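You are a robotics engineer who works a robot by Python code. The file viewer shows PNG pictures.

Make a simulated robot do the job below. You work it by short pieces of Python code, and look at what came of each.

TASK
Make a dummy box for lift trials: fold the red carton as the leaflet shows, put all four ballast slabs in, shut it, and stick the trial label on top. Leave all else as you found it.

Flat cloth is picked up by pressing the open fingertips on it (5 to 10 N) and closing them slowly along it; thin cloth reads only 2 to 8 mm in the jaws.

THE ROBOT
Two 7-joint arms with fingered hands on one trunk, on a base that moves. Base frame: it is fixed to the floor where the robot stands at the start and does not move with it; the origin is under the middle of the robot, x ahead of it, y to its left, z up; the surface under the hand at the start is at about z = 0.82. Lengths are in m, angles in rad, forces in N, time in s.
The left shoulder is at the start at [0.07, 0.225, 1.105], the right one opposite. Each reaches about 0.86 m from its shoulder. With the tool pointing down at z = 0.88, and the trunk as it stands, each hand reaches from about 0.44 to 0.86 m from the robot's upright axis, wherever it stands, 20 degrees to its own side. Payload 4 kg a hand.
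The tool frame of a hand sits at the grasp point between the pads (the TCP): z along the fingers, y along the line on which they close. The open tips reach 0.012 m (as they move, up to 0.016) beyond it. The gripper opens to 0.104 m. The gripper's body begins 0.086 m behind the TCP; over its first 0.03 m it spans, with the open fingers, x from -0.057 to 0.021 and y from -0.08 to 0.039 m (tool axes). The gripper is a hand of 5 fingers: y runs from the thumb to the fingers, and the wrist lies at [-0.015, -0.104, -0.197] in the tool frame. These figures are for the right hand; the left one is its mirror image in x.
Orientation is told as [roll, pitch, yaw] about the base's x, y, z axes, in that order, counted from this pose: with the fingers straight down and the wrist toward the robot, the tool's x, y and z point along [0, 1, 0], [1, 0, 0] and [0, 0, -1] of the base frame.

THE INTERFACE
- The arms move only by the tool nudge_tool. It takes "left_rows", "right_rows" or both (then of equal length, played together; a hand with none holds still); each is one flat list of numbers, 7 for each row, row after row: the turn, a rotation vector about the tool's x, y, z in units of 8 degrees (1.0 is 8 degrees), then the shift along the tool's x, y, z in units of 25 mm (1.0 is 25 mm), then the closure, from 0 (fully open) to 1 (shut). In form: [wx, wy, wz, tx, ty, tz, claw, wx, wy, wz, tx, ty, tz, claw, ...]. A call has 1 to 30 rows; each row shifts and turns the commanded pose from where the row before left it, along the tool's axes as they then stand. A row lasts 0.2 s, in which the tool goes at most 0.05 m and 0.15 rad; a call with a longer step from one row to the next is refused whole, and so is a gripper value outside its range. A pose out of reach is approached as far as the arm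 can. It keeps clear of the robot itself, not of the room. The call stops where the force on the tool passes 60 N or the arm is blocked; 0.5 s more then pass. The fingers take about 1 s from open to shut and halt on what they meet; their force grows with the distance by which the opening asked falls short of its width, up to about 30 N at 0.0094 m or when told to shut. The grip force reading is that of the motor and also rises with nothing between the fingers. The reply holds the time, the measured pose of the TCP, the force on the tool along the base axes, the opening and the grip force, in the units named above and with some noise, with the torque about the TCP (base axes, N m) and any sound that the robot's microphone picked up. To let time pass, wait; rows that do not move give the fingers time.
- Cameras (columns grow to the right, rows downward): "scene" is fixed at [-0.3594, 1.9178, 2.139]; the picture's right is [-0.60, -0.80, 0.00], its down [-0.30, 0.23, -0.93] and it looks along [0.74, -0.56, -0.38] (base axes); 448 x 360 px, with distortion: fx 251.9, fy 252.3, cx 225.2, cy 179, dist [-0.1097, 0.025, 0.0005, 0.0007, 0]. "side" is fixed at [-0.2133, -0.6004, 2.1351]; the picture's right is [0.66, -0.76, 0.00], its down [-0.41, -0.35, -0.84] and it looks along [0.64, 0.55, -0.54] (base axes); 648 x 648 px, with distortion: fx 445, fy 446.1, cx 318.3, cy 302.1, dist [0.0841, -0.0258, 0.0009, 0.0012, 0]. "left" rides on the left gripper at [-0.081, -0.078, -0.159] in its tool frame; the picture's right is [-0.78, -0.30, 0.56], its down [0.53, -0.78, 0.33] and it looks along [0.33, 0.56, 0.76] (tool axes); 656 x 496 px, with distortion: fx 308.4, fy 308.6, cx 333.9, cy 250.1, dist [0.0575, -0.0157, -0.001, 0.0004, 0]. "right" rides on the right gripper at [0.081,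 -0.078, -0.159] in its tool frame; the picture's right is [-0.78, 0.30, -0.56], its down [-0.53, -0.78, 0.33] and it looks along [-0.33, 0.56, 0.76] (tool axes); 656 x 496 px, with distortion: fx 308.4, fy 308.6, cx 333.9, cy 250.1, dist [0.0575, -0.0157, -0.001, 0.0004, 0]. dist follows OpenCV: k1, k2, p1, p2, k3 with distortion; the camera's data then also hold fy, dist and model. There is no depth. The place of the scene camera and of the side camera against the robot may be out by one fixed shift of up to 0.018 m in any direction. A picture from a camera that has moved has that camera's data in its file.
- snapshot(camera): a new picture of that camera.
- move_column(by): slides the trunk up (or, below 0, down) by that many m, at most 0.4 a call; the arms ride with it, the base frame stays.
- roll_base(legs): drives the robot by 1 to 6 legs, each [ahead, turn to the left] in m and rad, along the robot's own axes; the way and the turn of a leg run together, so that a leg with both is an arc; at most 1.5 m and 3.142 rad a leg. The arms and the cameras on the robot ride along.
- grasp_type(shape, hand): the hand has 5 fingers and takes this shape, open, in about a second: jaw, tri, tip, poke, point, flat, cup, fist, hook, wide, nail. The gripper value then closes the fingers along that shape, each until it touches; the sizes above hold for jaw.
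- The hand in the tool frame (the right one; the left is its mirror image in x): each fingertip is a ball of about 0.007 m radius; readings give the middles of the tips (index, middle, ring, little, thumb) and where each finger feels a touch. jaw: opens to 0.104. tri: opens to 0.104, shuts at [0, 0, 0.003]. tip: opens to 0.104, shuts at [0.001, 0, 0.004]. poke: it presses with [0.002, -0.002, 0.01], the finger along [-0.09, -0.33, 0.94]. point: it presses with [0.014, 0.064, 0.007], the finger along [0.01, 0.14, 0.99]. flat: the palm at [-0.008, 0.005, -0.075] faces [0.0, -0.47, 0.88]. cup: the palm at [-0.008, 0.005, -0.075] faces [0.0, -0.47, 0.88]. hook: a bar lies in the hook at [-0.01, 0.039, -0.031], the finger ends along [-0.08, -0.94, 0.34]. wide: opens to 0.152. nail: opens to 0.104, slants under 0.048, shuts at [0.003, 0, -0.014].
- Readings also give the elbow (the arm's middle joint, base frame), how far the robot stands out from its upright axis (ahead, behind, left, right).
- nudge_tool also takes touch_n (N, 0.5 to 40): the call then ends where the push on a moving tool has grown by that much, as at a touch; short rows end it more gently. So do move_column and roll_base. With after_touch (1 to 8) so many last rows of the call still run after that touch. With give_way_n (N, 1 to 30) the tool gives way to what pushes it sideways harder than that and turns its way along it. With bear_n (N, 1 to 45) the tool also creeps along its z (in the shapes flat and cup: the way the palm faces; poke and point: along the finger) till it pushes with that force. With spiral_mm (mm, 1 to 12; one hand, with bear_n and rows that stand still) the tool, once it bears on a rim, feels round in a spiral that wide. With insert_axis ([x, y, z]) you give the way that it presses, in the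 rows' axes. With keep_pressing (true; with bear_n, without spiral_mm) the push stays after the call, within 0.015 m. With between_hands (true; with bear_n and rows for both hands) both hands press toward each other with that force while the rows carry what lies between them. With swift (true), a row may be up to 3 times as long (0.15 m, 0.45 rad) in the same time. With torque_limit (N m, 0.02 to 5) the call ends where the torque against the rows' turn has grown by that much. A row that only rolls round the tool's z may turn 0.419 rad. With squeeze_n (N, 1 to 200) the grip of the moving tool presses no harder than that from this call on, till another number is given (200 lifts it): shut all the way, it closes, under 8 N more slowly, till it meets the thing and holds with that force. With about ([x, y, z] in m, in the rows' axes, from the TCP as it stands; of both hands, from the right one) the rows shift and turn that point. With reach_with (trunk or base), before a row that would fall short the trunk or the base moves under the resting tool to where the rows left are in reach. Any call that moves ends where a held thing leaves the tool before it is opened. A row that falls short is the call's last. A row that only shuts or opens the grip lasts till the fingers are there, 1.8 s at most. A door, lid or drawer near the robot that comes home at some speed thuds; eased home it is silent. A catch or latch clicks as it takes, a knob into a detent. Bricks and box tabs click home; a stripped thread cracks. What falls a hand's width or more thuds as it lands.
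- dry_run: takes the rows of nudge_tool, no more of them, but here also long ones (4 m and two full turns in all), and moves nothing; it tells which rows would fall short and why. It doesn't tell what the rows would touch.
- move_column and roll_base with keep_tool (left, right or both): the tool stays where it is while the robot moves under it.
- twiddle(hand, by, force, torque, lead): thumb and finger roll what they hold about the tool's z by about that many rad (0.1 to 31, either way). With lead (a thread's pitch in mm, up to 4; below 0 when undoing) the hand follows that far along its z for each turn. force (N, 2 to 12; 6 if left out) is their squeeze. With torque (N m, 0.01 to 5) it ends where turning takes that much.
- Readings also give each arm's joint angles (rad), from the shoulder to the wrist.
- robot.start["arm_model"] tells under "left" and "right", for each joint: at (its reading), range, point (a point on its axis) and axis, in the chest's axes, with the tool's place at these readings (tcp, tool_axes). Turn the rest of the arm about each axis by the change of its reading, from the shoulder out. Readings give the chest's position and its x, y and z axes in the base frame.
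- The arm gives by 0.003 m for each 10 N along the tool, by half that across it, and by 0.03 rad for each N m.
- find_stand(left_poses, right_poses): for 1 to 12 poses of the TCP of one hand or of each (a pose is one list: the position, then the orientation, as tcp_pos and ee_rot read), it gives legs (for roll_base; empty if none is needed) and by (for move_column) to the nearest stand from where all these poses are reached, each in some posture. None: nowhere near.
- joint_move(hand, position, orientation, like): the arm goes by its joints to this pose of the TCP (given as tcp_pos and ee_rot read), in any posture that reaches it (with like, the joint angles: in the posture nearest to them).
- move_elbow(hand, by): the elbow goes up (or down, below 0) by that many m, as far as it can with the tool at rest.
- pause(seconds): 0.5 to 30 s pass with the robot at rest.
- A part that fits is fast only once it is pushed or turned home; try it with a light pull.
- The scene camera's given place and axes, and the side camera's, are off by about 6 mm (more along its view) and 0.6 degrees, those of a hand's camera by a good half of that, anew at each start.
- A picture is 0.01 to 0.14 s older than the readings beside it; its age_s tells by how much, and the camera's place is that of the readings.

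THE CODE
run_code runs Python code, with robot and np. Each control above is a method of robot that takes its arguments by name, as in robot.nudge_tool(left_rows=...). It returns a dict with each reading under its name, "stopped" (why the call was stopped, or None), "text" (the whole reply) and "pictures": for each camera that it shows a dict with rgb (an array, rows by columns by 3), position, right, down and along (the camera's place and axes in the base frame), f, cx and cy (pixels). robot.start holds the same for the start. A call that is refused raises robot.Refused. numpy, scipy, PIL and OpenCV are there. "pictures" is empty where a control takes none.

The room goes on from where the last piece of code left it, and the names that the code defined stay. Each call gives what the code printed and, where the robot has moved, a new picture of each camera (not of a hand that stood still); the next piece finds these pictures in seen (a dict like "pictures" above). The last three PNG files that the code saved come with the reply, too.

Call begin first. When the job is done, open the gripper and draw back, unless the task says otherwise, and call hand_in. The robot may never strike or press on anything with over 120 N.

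Request:
begin()

```text
The code runs in /workdir/runs/start0.
time: 0.0
left_tcp_pos: [0.611, -0.0068, 1.0605]
left_ee_rot: [-0.001, 0.0, 0.001]
left_force: [0.4, -0.4, -0.6]
left_ft_torque: [0.02, -0.04, 0.01]
left_width: 0.1036
left_grip_force: 0.0
left_shape: jaw
left_fingertips: [[-0.0061, 0.0581, 0.0037], [0.0108, 0.0586, 0.0043], [0.0283, 0.0604, 0.0004], [0.0429, 0.057, -0.0202], [-0.0001, -0.0589, 0.0023]]
left_joint angles: [1.328, -0.037, -0.674, 1.428, 0.415, -1.976, 0.744]
left_elbow: [0.3929, 0.1993, 1.0414]
right_tcp_pos: [0.3125, -0.4744, 1.0374]
right_ee_rot: [0.0, 0.0, 0.001]
right_force: [0.1, -0.4, 0.4]
right_ft_torque: [0.0, -0.01, -0.01]
right_width: 0.1036
right_grip_force: 0.0
right_shape: jaw
right_fingertips: [[0.0055, 0.0586, 0.0032], [-0.0108, 0.0593, 0.0039], [-0.0282, 0.059, 0.0001], [-0.0422, 0.0568, -0.0192], [-0.0004, -0.0588, 0.0019]]
right_joint angles: [-0.302, 1.107, 1.237, 2.206, 1.491, -1.916, 0.202]
right_elbow: [0.0358, -0.5273, 0.9777]
trunk travel left (down, up): [-0.6, 0.34]
robot x, y, heading: [0.0014, 0.0011, -0.002]
stands out: [0.687, 0.27, 0.308, 0.592]
chest position: [-0.0002, -0.0007, 1.1048]
chest axes: [[1.0, 0.0, -0.0002], [0.0, 1.0, 0.0002], [0.0002, -0.0002, 1.0]]
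at 0 s; pictures: scene, right, left, side
```

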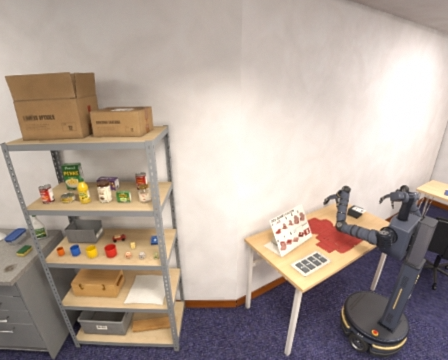

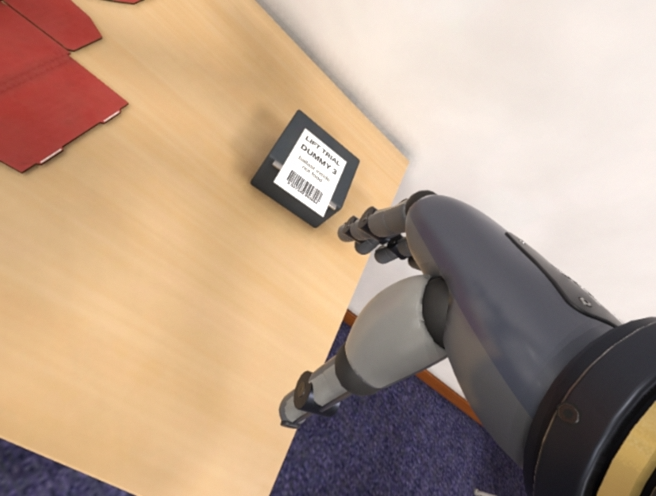

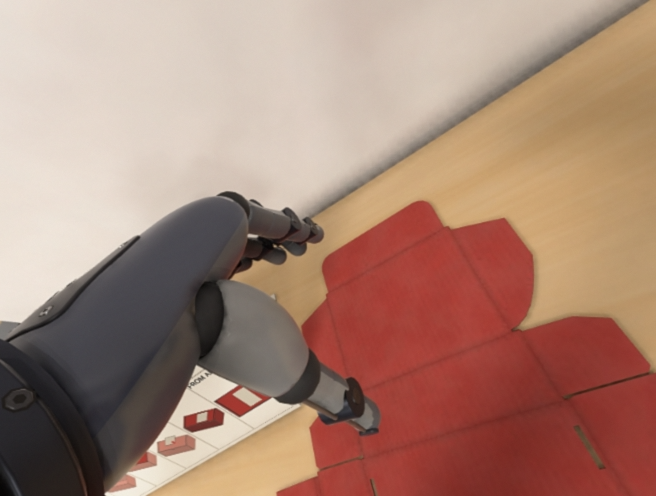

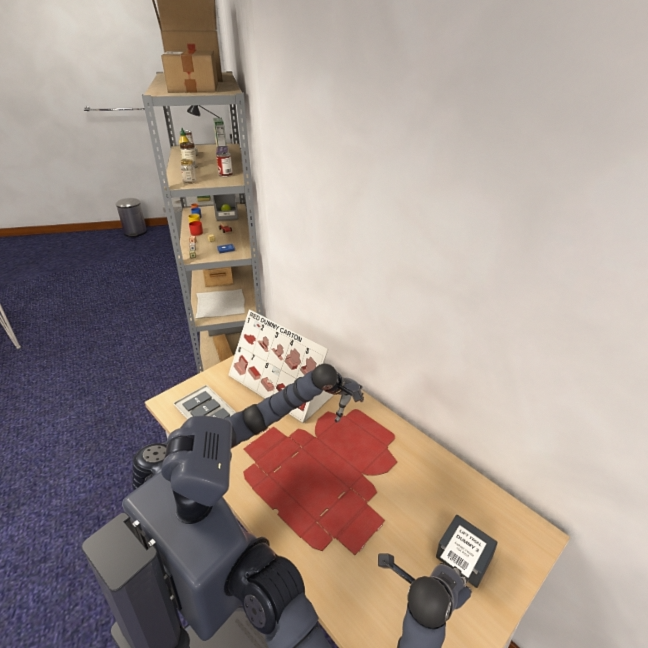

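```python
import numpy as np, cv2, json
from PIL import Image
s=robot.start
print(s.keys())
for k,v in s['pictures'].items():
    print(k,{a:(b if a!='rgb' else b.shape) for a,b in v.items()})
print(json.dumps(s['arm_model'],default=lambda o: o.tolist() if hasattr(o,'tolist') else str(o)))
im=Image.fromarray(s['pictures']['side']['rgb']).crop((130,290,530,620)).resize((1400,1155),Image.LANCZOS); im.save('a.png')
im=Image.fromarray(s['pictures']['scene']['rgb']).crop((240,170,448,320)).resize((1248,900),Image.LANCZOS); im.save('b.png')
print([m for m in dir(robot) if not m.startswith('_')])
```

```text
dict_keys(['stopped', 'text', 'time', 'left_tcp_pos', 'left_ee_rot', 'left_force', 'left_ft_torque', 'left_width', 'left_grip_force', 'left_shape', 'left_fingertips', 'left_joint angles', 'left_elbow', 'right_tcp_pos', 'right_ee_rot', 'right_force', 'right_ft_torque', 'right_width', 'right_grip_force', 'right_shape', 'right_fingertips', 'right_joint angles', 'right_elbow', 'trunk travel left (down, up)', 'robot x, y, heading', 'stands out', 'chest position', 'chest axes', 'pictures', 'arm_model'])
scene {'position': array([-0.3594,  1.9178,  2.139 ]), 'right': array([-0.6026, -0.798 ,  0.    ]), 'down': array([-0.3026,  0.2285, -0.9253]), 'along': array([ 0.7384, -0.5576, -0.3792]), 'f': 251.9, 'cx': 225.2, 'cy': 179.0, 'fy': 252.3, 'dist': array([-0.1097,  0.025 ,  0.0005,  0.0007,  0.    ]), 'model': 'radial', 'age_s': 0.065, 'rgb': (360, 448, 3)}
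right {'position': array([ 0.2331, -0.3935,  1.1963]), 'right': array([ 0.2964, -0.7763,  0.5564]), 'down': array([-0.7771, -0.5347, -0.3321]), 'along': array([ 0.5553, -0.3339, -0.7617]), 'f': 308.4, 'cx': 333.9, 'cy': 250.1, 'fy': 308.6, 'dist': array([ 0.0575, -0.0157, -0.001 ,  0.0004,  0.    ]), 'model': 'radial', 'age_s': 0.031, 'rgb': (496, 656, 3)}
left {'position': array([ 0.5318, -0.089 ,  1.2178]), 'right': array([-0.2969, -0.7761, -0.5563]), 'down': array([-0.7776,  0.5346, -0.3309]), 'along': array([ 0.5542,  0.3344, -0.7622]), 'f': 308.4, 'cx': 333.9, 'cy': 250.1, 'fy': 308.6, 'dist': array([ 0.0575, -0.0157, -0.001 ,  0.0004,  0.    ]), 'model': 'radial', 'age_s': 0.033, 'rgb': (496, 656, 3)}
side {'position': array([-0.2133, -0.6004,  2.1351]), 'right': array([ 0.6552, -0.7554,  0.    ]), 'down': array([-0.4084, -0.3542, -0.8413]), 'along': array([ 0.6355,  0.5512, -0.5406]), 'f': 445.0, 'cx': 318.3, 'cy': 302.1, 'fy': 446.1, 'dist': array([ 0.0841, -0.0258,  0.0009,  0.0012,  0.    ]), 'model': 'radial', 'age_s': 0.087, 'rgb': (648, 648, 3)}
{"left": {"at": [1.32785, -0.03648, -0.67422, 1.42716, 0.41591, -1.97606, 0.74421], "range": [[-1.15192, 2.96706], [-0.40143, 2.56563], [-2.56563, 2.56563], [0.03491, 2.51327], [-2.86234, 2.86234], [-2.00713, 2.00713], [-3.00197, 3.00197]], "point": [[0.0698, 0.1552, 0.0], [0.0698, 0.2252, 0.0], [0.1659, 0.2216, -0.0238], [0.3933, 0.2007, -0.064], [0.442, 0.14, 0.0006], [0.5059, 0.0088, 0.1528], [0.539, 0.0088, 0.1088]], "axis": [[0.0, -1.0, 0.0002], [0.2405, 0.0002, 0.9707], [-0.97, 0.0366, 0.2403], [-0.1778, -0.7808, -0.5989], [-0.3029, 0.6225, -0.7216], [-0.5409, -0.7357, -0.4076], [-0.6017, -0.0001, 0.7987]], "slides": [false, false, false, false, false, false, false], "tcp": [0.6103, -0.0062, -0.0445], "tool_axes":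 [[-0.0002, 1.0, 0.0], [1.0, 0.0002, -0.0001], [-0.0001, 0.0, -1.0]]}, "right": {"at": [-0.30212, 1.10567, 1.23744, 2.20645, 1.49086, -1.91567, 0.20316], "range": [[-1.15192, 2.96706], [-0.40143, 2.56563], [-2.56563, 2.56563], [0.03491, 2.51327], [-2.86234, 2.86234], [-2.00713, 2.00713], [-3.00197, 3.00197]], "point": [[0.0698, -0.1548, 0.0001], [0.0698, -0.2248, 0.0001], [0.0566, -0.3133, -0.0423], [0.0371, -0.5282, -0.1269], [0.0945, -0.5288, -0.0436], [0.2068, -0.4888, 0.1303], [0.2399, -0.4888, 0.0863]], "axis": [[0.0, -1.0, 0.0002], [-0.9548, 0.0001, 0.2974], [-0.1334, -0.8939, -0.428], [-0.8152, -0.1466, 0.5603], [0.5327, 0.1898, 0.8248], [0.1615, -0.9794, 0.1211], [0.6018, 0.0004, -0.7987]], "slides": [false, false, false, false, false, false, false], "tcp": [0.3112, -0.4737, -0.067], "tool_axes": [[-0.0003, 1.0, 0.0003], [1.0, 0.0003, -0.0001], [-0.0001, 0.0003, -1.0]]}}
['Refused', 'start']
at 0 s; pictures: a.png, b.png
```

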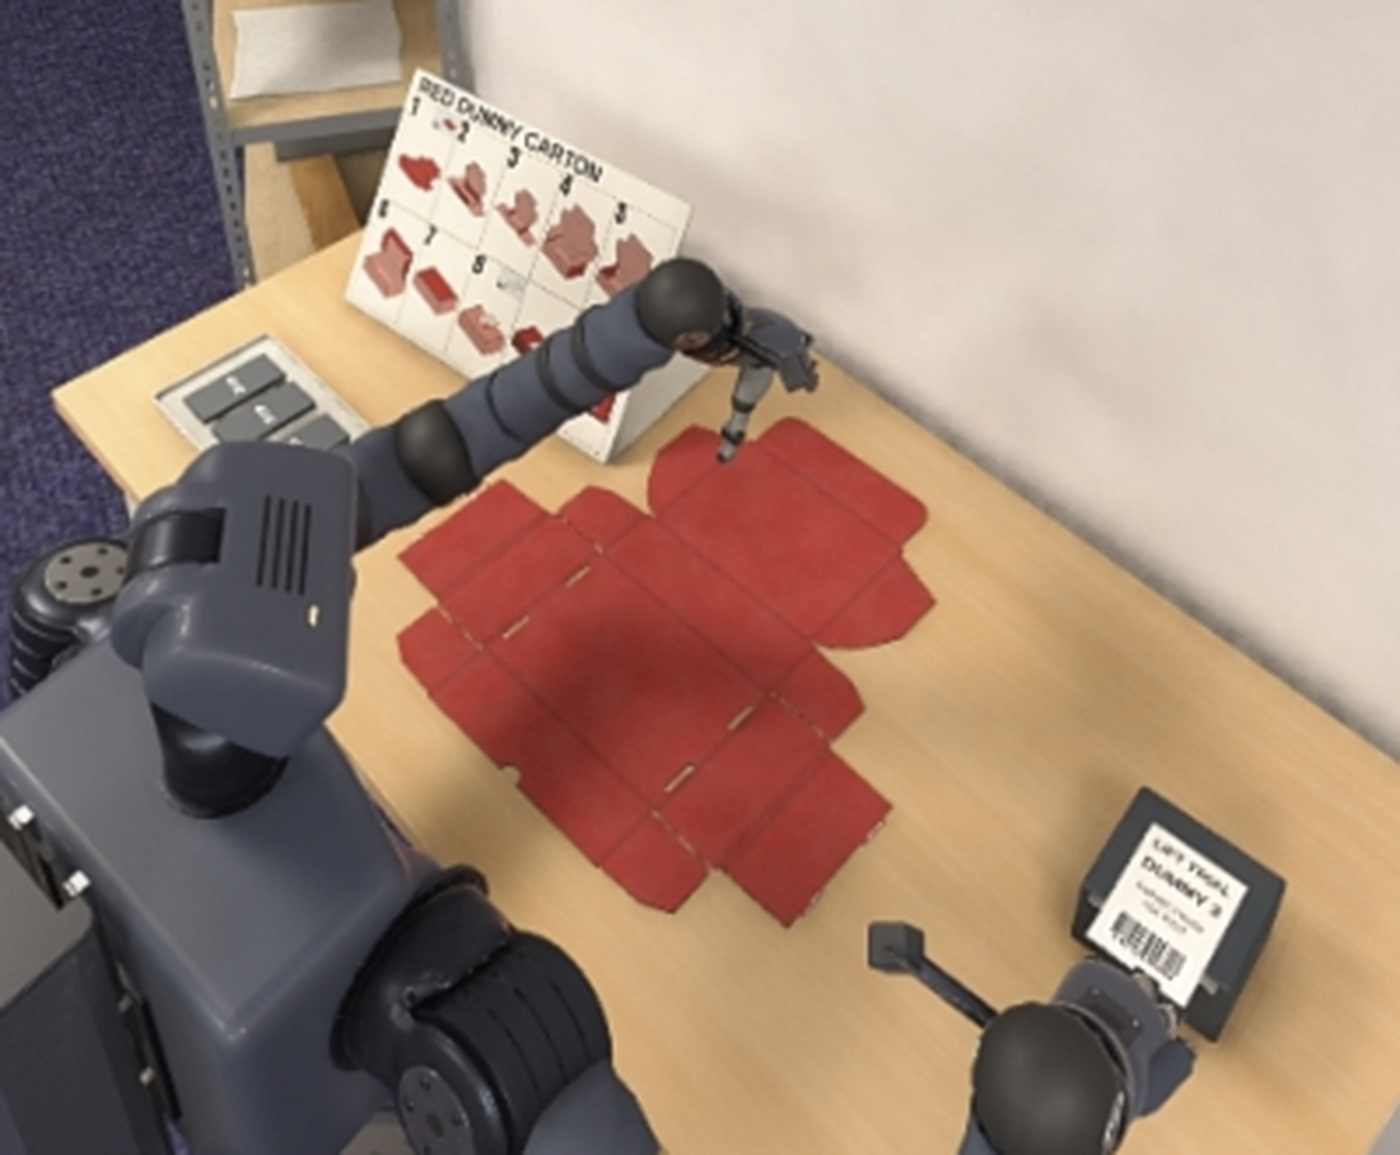

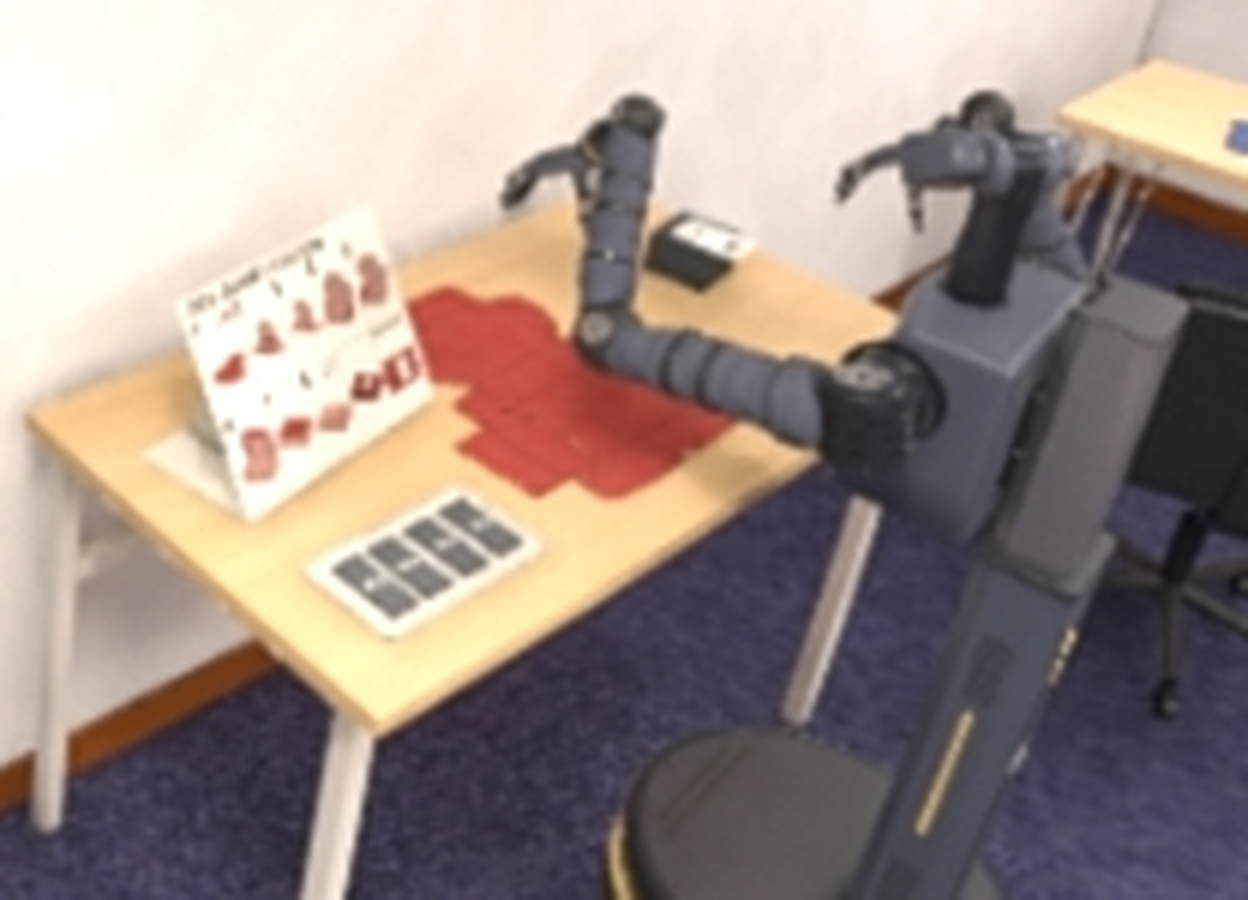

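```python
lib=r'''
import numpy as np, cv2
from PIL import Image, ImageDraw
from scipy.spatial.transform import Rotation as Rot, Slerp
R0=np.array([[0,1,0],[1,0,0],[0,0,-1.]]).T
def rpy2R(r): return Rot.from_euler('xyz',r).as_matrix()@R0
def R2rpy(R): return Rot.from_matrix(R@R0.T).as_euler('xyz')
def rx(d): return Rot.from_euler('x',d,degrees=True).as_matrix()
def ry(d): return Rot.from_euler('y',d,degrees=True).as_matrix()
def rz(d): return Rot.from_euler('z',d,degrees=True).as_matrix()
def A(*a): return np.array(a,float)
def unit(v):
    v=np.asarray(v,float); return v/np.linalg.norm(v)
def camK(c): return np.array([[c['f'],0,c['cx']],[0,c.get('fy',c['f']),c['cy']],[0,0,1.]])
def camR(c): return np.array([c['right'],c['down'],c['along']],float)
def proj(c,P):
    P=np.asarray(P,float).reshape(-1,3)
    Q=(P-c['position'])@camR(c).T
    x=Q[:,0]/Q[:,2]; y=Q[:,1]/Q[:,2]
    k1,k2,p1,p2,k3=c['dist']; r2=x*x+y*y
    g=1+k1*r2+k2*r2*r2+k3*r2**3
    xd=x*g+2*p1*x*y+p2*(r2+2*x*x); yd=y*g+p1*(r2+2*y*y)+2*p2*x*y
    uv=np.stack([c['f']*xd+c['cx'],c['fy']*yd+c['cy']],1)
    uv[(Q[:,2]<=0.005)|(r2>3.5)]=-1e4
    return uv
def ray(c,uv):
    p=cv2.undistortPoints(np.array(uv,float).reshape(-1,1,2),camK(c),np.array(c['dist'],float)).reshape(-1,2)
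    d=np.c_[p,np.ones(len(p))]@camR(c)
    return d/np.linalg.norm(d,axis=1,keepdims=True)
def hit(c,uv,z):
    d=ray(c,uv); t=(z-c['position'][2])/d[:,2]
    return c['position']+d*t[:,None]
def hitplane(c,uv,p0,n):
    d=ray(c,uv); n=np.asarray(n,float); t=((np.asarray(p0)-c['position'])@n)/(d@n)
    return c['position']+d*t[:,None]
def tri(obs):
    M=np.zeros((3,3)); b=np.zeros(3)
    for c,uv in obs:
        d=ray(c,uv)[0]; P=np.eye(3)-np.outer(d,d); M+=P; b+=P@c['position']
    X=np.linalg.solve(M,b)
    return X,[float(np.linalg.norm(proj(c,X)[0]-uv)) for c,uv in obs]
def rect(c,o,eu,ev,nu,nv):
    U,V=np.meshgrid(np.arange(nu),np.arange(nv))
    P=np.asarray(o)+U[...,None]*np.asarray(eu)+V[...,None]*np.asarray(ev)
    uv=proj(c,P.reshape(-1,3)).reshape(nv,nu,2).astype(np.float32)
    return cv2.remap(c['rgb'],uv[...,0],uv[...,1],cv2.INTER_CUBIC)
def ortho(c,z,x0,x1,y0,y1,res=0.001,grid=0.05,name=None):
    # up = +x, left = +y
    nu=int((y1-y0)/res); nv=int((x1-x0)/res)
    im=Image.fromarray(rect(c,[x1,y1,z],[0,-res,0],[-res,0,0],nu,nv))
    if grid:
        d=ImageDraw.Draw(im,'RGBA')
        for x in np.arange(np.ceil(x0/grid)*grid,x1,grid):
            v=(x1-x)/res; d.line([(0,v),(nu,v)],fill=(0,255,255,70)); d.text((2,v-11),'%.2f'%x,fill=(0,0,255,255))
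        for y in np.arange(np.ceil(y0/grid)*grid,y1,grid):
            u=(y1-y)/res; d.line([(u,0),(u,nv)],fill=(0,255,255,70)); d.text((u+2,2),'%.2f'%y,fill=(0,0,255,255))
    if name: im.save(name)
    return im
def crop(c,box,s,name):
    im=Image.fromarray(c['rgb']).crop(box); im=im.resize((int(im.width*s),int(im.height*s)),Image.LANCZOS); im.save(name); return im
'''
open('lib1.py','w').write(lib); exec(lib)
np.set_printoptions(precision=4,suppress=True,linewidth=160)
P0=s['pictures']
ortho(P0['side'],0.82,0.1,1.0,-0.8,0.8,0.0012,0.1,'a.png')
ortho(P0['left'],0.82,0.3,0.95,-0.45,0.3,0.0007,0.05,'b.png')
ortho(P0['right'],0.82,0.15,0.8,-0.8,-0.1,0.0007,0.05,'c.png')
```

```text
at 0 s; pictures: a.png, b.png, c.png
```

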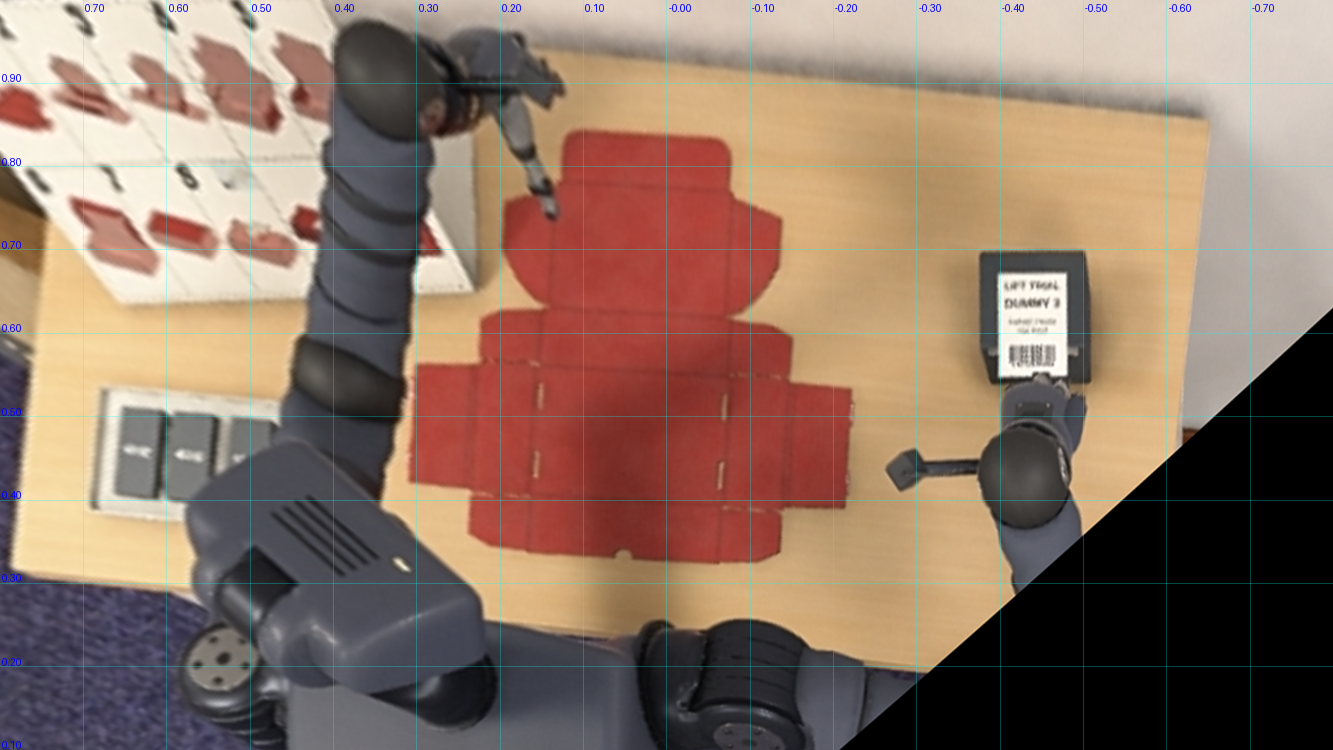

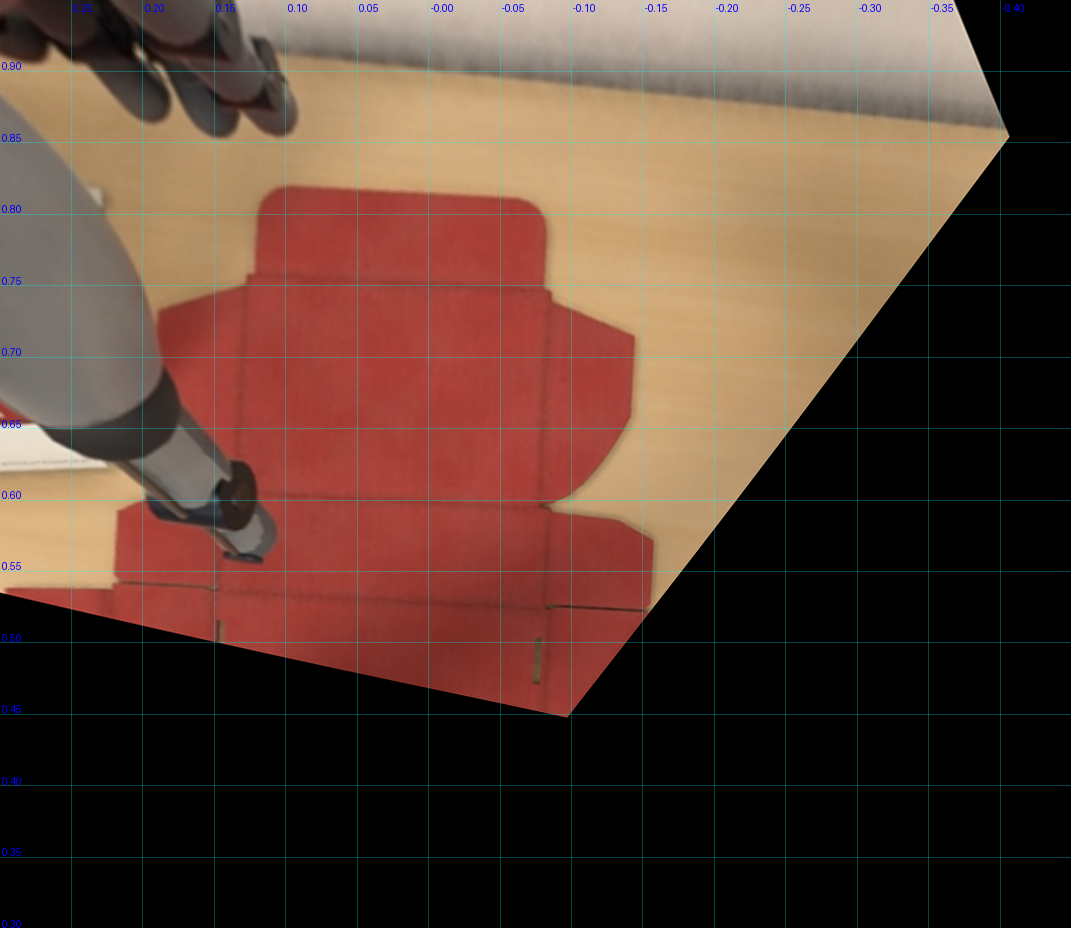

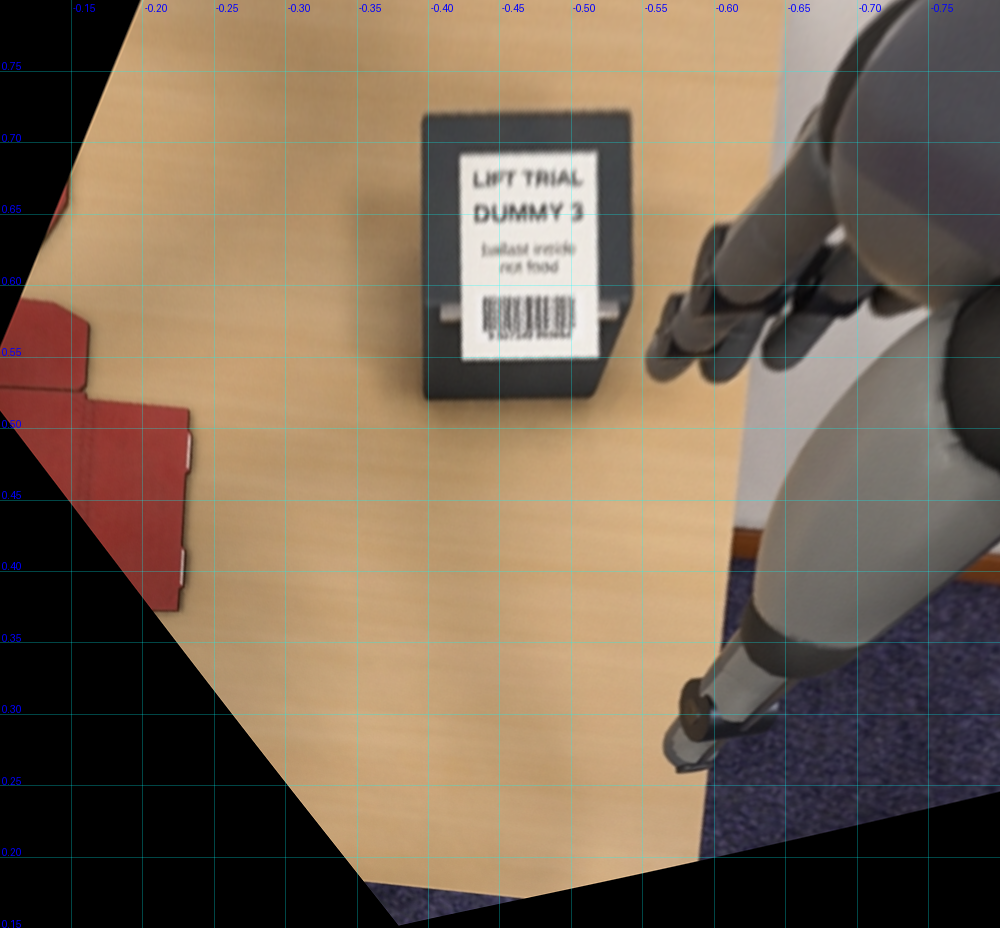

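```python
lib2=r'''
ST={'r':robot.start}
CL={'left':0.0,'right':0.0}
def upd(r):
    if isinstance(r,dict) and 'left_tcp_pos' in r: ST['r']=r
    return r
def pose(h):
    r=ST['r']; return np.array(r[h+'_tcp_pos'],float), rpy2R(r[h+'_ee_rot'])
def show(r=None,hs=('left','right'),full=False):
    r=r or ST['r']
    print('t=%.1f'%r['time'],'stopped:',r['stopped'])
    for h in hs:
        print(' ',h,'p',np.array(r[h+'_tcp_pos']),'rpy',np.round(np.degrees(r[h+'_ee_rot']),1),'F',r[h+'_force'],'T',r[h+'_ft_torque'],'w',r[h+'_width'],'g',r[h+'_grip_force'])
    std=('time','left_tcp_pos','left_ee_rot','left_force:','left_ft_torque','left_width','left_grip_force','left_shape','left_fingertips','left_joint','left_elbow','right_tcp_pos','right_ee_rot','right_force:','right_ft_torque','right_width','right_grip_force','right_shape','right_fingertips','right_joint','right_elbow','trunk travel','robot x','stands out','chest ')
    for l in r['text'].split('\n'):
        if full or not l.startswith(std): print('   |',l)
def mkrows(p,R,poses):
    rows=[]
    for (p2,R2,c) in poses:
        w=Rot.from_matrix(R.T@R2).as_rotvec()/np.radians(8); t=R.T@(np.asarray(p2)-p)/0.025
        rows+=[float(a) for a in list(w)+list(t)+[c]]; p,R=np.asarray(p2,float),R2
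    return rows
def interp(p,R,c,p2,R2,c2,n):
    w=Rot.from_matrix(R.T@R2).as_rotvec()
    return [(p+(p2-p)*k/n, R@Rot.from_rotvec(w*k/n).as_matrix(), c+(c2-c)*k/n) for k in range(1,n+1)]
def nsteps(p,R,p2,R2,dl,da):
    return max(1,int(np.ceil(np.linalg.norm(p2-p)/dl-1e-6)),int(np.ceil(Rot.from_matrix(R.T@R2).magnitude()/da-1e-6)))
def plan(L=None,Rr=None,dl=0.03,da=0.12,start=None):
    wps={h:w for h,w in (('left',L),('right',Rr)) if w is not None}
    for h in wps:
        if isinstance(wps[h],tuple): wps[h]=[wps[h]]
    cur={h:(*((start or {}).get(h) or pose(h)),CL[h]) for h in wps}
    out={h:[] for h in wps}
    for i in range(max(len(w) for w in wps.values())):
        tg={}
        for h in wps:
            w=wps[h][min(i,len(wps[h])-1)]
            p2=cur[h][0] if w[0] is None else np.asarray(w[0],float)
            R2=cur[h][1] if len(w)<2 or w[1] is None else w[1]
            c2=cur[h][2] if len(w)<3 or w[2] is None else w[2]
            tg[h]=(p2,R2,c2)
        n=max(nsteps(cur[h][0],cur[h][1],tg[h][0],tg[h][1],dl,da) for h in wps)
        for h in wps:
            out[h]+=interp(*cur[h],*tg[h],n); cur[h]=tg[h]
    return out
def go(L=None,Rr=None,dl=0.03,da=0.12,quiet=False,hold=0,**kw):
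    out=plan(L,Rr,dl,da)
    for h in out: out[h]+= [out[h][-1]]*hold
    st={h:pose(h) for h in out}
    n=len(next(iter(out.values()))); i=0
    while i<n:
        a={}
        for h in out:
            p,R=st[h] if i==0 else out[h][i-1][:2]
            a[h+'_rows']=mkrows(p,R,out[h][i:i+30])
        r=upd(robot.nudge_tool(**a,**kw))
        for h in out: CL[h]=out[h][min(i+30,n)-1][2]
        i+=30
        if r['stopped']: break
    if not quiet:
        show(r,tuple(out))
        for h in out:
            p,R=pose(h); print('   err',h,np.round((p-out[h][-1][0])*1000,1),'mm',round(np.degrees(Rot.from_matrix(R.T@out[h][-1][1]).magnitude()),1),'deg')
    return r
def dry(L=None,Rr=None,dl=0.06,da=0.25):
    out=plan(L,Rr,dl,da)
    a={h+'_rows':mkrows(*pose(h),out[h][:30]) for h in out}
    r=robot.dry_run(**a); print(len(next(iter(out.values()))),'rows:',r['text']); return r
def snap(c):
    r=robot.snapshot(camera=c); return r['pictures'][c]
CAMP={'left':A(-0.081,-0.078,-0.159),'right':A(0.081,-0.078,-0.159)}
CAMR={}
for h in ('left','right'):
    c=robot.start['pictures'][h]; Rt=rpy2R(robot.start[h+'_ee_rot'])
    CAMR[h]=Rt.T@camR(c).T   # columns right,down,along in tool
def campose(h,pos,target,up=(0,0,1),roll=0):
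    a=unit(np.asarray(target,float)-pos); r=unit(np.cross(a,up)); d=np.cross(a,r)
    C=np.array([r,d,a]).T@rz(roll)
    Rt=Rot.from_matrix(C@CAMR[h].T).as_matrix()
    return np.asarray(pos,float)-Rt@CAMP[h],Rt
'''
open('lib2.py','w').write(lib2); exec(lib2)
# leaflet corners
sd=P0['side']; sc=P0['scene']
f=400/1400
pts={'tl':((130+417*f,290+70*f),(240+178/6,170+300/6)),'tr':((130+693*f,290+207*f),(240+372/6,170+205/6)),'bl':((130+345*f,290+298*f),(240+250/6,170+520/6)),'br':((130+608*f,290+462*f),(240+435/6,170+397/6))}
for k,(a,b) in pts.items(): print(k,tri([(sd,A(*a)),(sc,A(*b))]))
for roll in (0,-20,20,40):
    p,R=campose('left',A(0.36,0.40,1.12),A(0.66,0.42,0.94),roll=roll); print(roll,p,np.degrees(R2rpy(R)))
```

```text
tl (array([0.7688, 0.6311, 1.1051]), [0.9747897184045325, 0.542614834118058])
tr (array([0.7802, 0.2135, 1.1065]), [0.2990260984197675, 0.13925862124951666])
bl (array([0.6196, 0.6269, 0.8465]), [0.15331206328018054, 0.09928283714196745])
br (array([0.6334, 0.2072, 0.8505]), [0.2976242636252799, 0.1118983351360503])
0 [0.506  0.4072 0.9913] [-43.1026 -22.4502  22.6015]
-20 [0.5084 0.3954 0.9939] [-59.268  -14.7336  38.1486]
20 [0.5058 0.4194 0.9924] [-24.6189 -25.4052   4.697 ]
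40 [0.5079 0.4306 0.997 ] [ -6.0103 -22.9576 -13.334 ]
at 0 s; pictures: none, as the robot has not moved
```

```python
r=upd(robot.grasp_type(shape='fist',hand='left')); show(r,('left',),True)
p,R=campose('left',A(0.38,0.42,1.13),A(0.68,0.46,0.95),roll=25); print(p,np.degrees(R2rpy(R)))
dry(L=[(A(0.53,0.15,1.06),None),(p,R)])
```

```text
t=1.6 stopped: None
  left p [ 0.6108 -0.0068  1.0605] rpy [-0.1  0.   0.1] F [-0.5, -0.2, 0.0] T [0.05, -0.01, -0.02] w 0.0 g 0.1
   | time: 1.6
   | left_tcp_pos: [0.6108, -0.0068, 1.0605]
   | left_ee_rot: [-0.001, 0.0, 0.001]
   | left_force: [-0.5, -0.2, 0.0]
   | left_ft_torque: [0.05, -0.01, -0.02]
   | left_width: 0.0
   | left_grip_force: 0.1
   | left_shape: fist
   | left_fingertips: [[-0.0062, -0.0055, -0.0533], [0.0096, -0.0076, -0.0551], [0.025, -0.0095, -0.0599], [0.0371, -0.0103, -0.062], [-0.0227, 0.0202, -0.0206]]
   | left_joint angles: [1.328, -0.037, -0.674, 1.428, 0.415, -1.976, 0.745]
   | left_elbow: [0.3929, 0.1993, 1.0414]
   | right_tcp_pos: [0.3124, -0.4744, 1.0374]
   | right_ee_rot: [0.0, 0.0, 0.001]
   | right_force: [1.1, 1.0, -0.2]
   | right_ft_torque: [0.01, -0.01, 0.0]
   | right_width: 0.1036
   | right_grip_force: 0.0
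   | right_shape: jaw
   | right_fingertips: [[0.0055, 0.0586, 0.0032], [-0.0108, 0.0593, 0.0039], [-0.0282, 0.059, 0.0001], [-0.0422, 0.0568, -0.0192], [-0.0004, -0.0588, 0.0019]]
   | right_joint angles: [-0.302, 1.107, 1.237, 2.206, 1.491, -1.916, 0.202]
   | right_elbow: [0.0358, -0.5273, 0.9777]
   | trunk travel left (down, up): [-0.6, 0.34]
   | robot x, y, heading: [0.0014, 0.0011, -0.002]
   | stands out: [0.653, 0.27, 0.308, 0.592]
   | chest position: [-0.0003, -0.0007, 1.1048]
   | chest axes: [[1.0, 0.0, -0.0001], [0.0, 1.0, 0.0002], [0.0001, -0.0002, 1.0]]
[0.5247 0.452  1.0037] [-19.8614 -25.4648   3.8701]
9 rows: every row is in reach
left fingertips at the last pose, as now bent (base frame): [[0.495, 0.463, 1.049], [0.496, 0.478, 1.045], [0.492, 0.494, 1.043], [0.491, 0.506, 1.041], [0.532, 0.439, 1.037]]
at 2 s; pictures: scene, left, side
```

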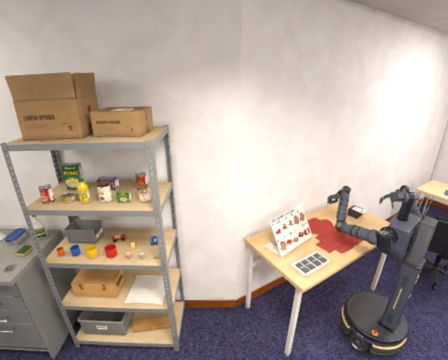

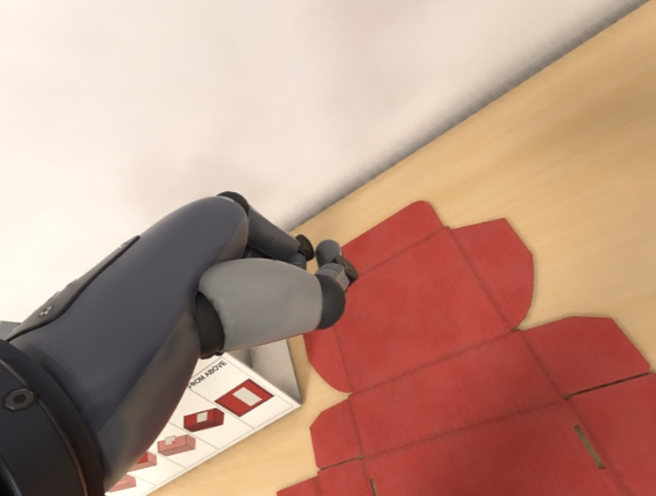

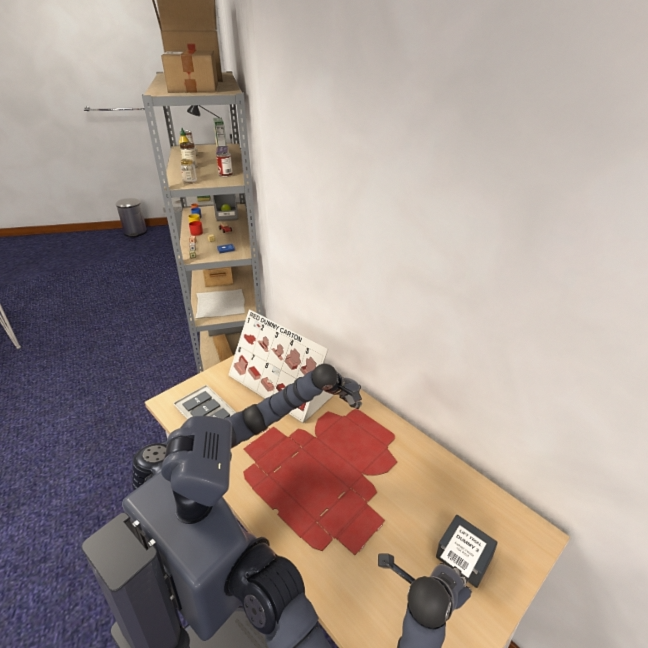

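```python
p,R=campose('left',A(0.40,0.46,1.10),A(0.68,0.52,0.91),roll=20); print(p,np.degrees(R2rpy(R)))
r=go(L=[(A(0.53,0.15,1.06),None),(p,R)])
c=snap('left'); crop(c,(0,0,656,496),2,'a.png')
```

```text
[0.5356 0.4989 0.9657] [-24.5745 -22.7486  12.9596]
t=5.9 stopped: None
  left p [0.5355 0.4996 0.9652] rpy [-25.  -22.5  12.8] F [0.4, -0.2, 0.3] T [-0.01, 0.0, 0.0] w 0.0 g 0.0
   | left joints allow a turn about the tool's z of: [2.793, -2.967]
   err left [-0.1  0.7 -0.5] mm 0.6 deg
at 6 s; pictures: scene, left, side, a.png
```

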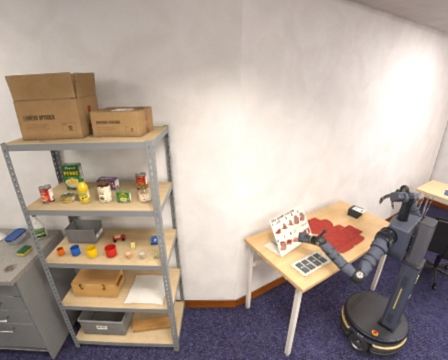

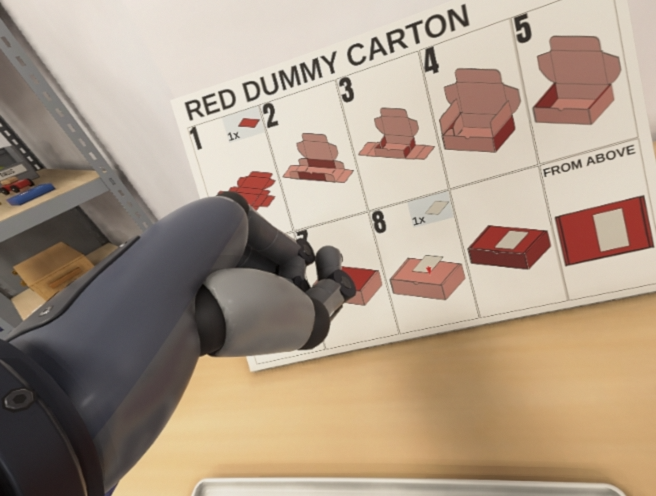

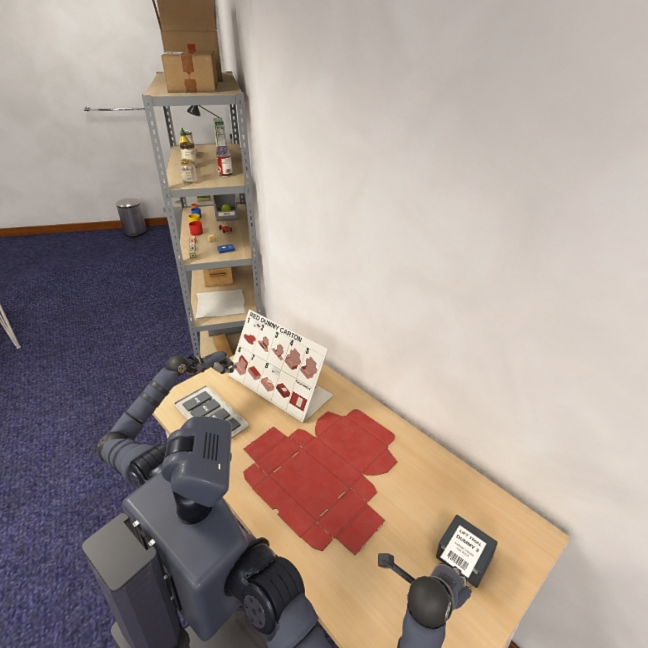

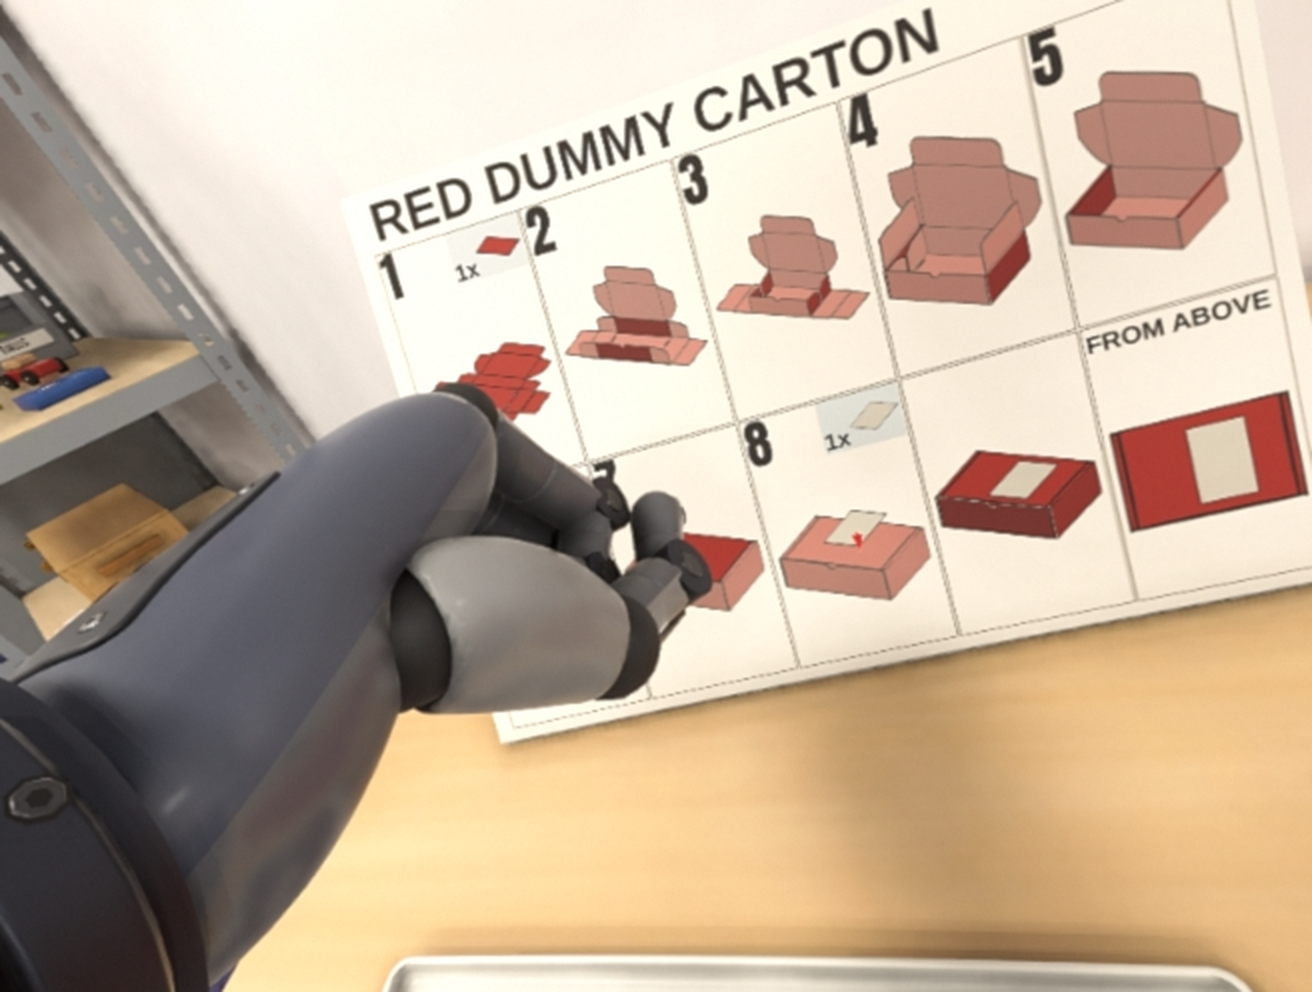

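```python
cL1=c
p0,R0_=pose('left')
r=go(L=(p0+A(0.02,0.14,-0.01),R0_))
cL2=snap('left')
# leaflet plane
bl=A(0.612,0.632,0.823); eu=unit(A(0.014,-0.42,0)); ev=unit(A(-0.149,-0.004,-0.258)); tl=bl-ev*0.31
Image.fromarray(rect(cL1,tl-eu*0.02,eu*0.0003,ev*0.0003,1550,1100)).save('a.png')
Image.fromarray(rect(cL2,tl-eu*0.02,eu*0.0003,ev*0.0003,1100,1100)).save('b.png')
```

```text
t=7.5 stopped: None
  left p [0.5547 0.6386 0.9581] rpy [-24.6 -22.9  12.9] F [-0.7, -0.4, 0.1] T [0.02, -0.02, -0.02] w 0.0 g 0.1
   | left joints allow a turn about the tool's z of: [0.698, -2.443]
   err left [-0.8 -1.   2.9] mm 0.6 deg
at 8 s; pictures: scene, left, side, a.png, b.png
```

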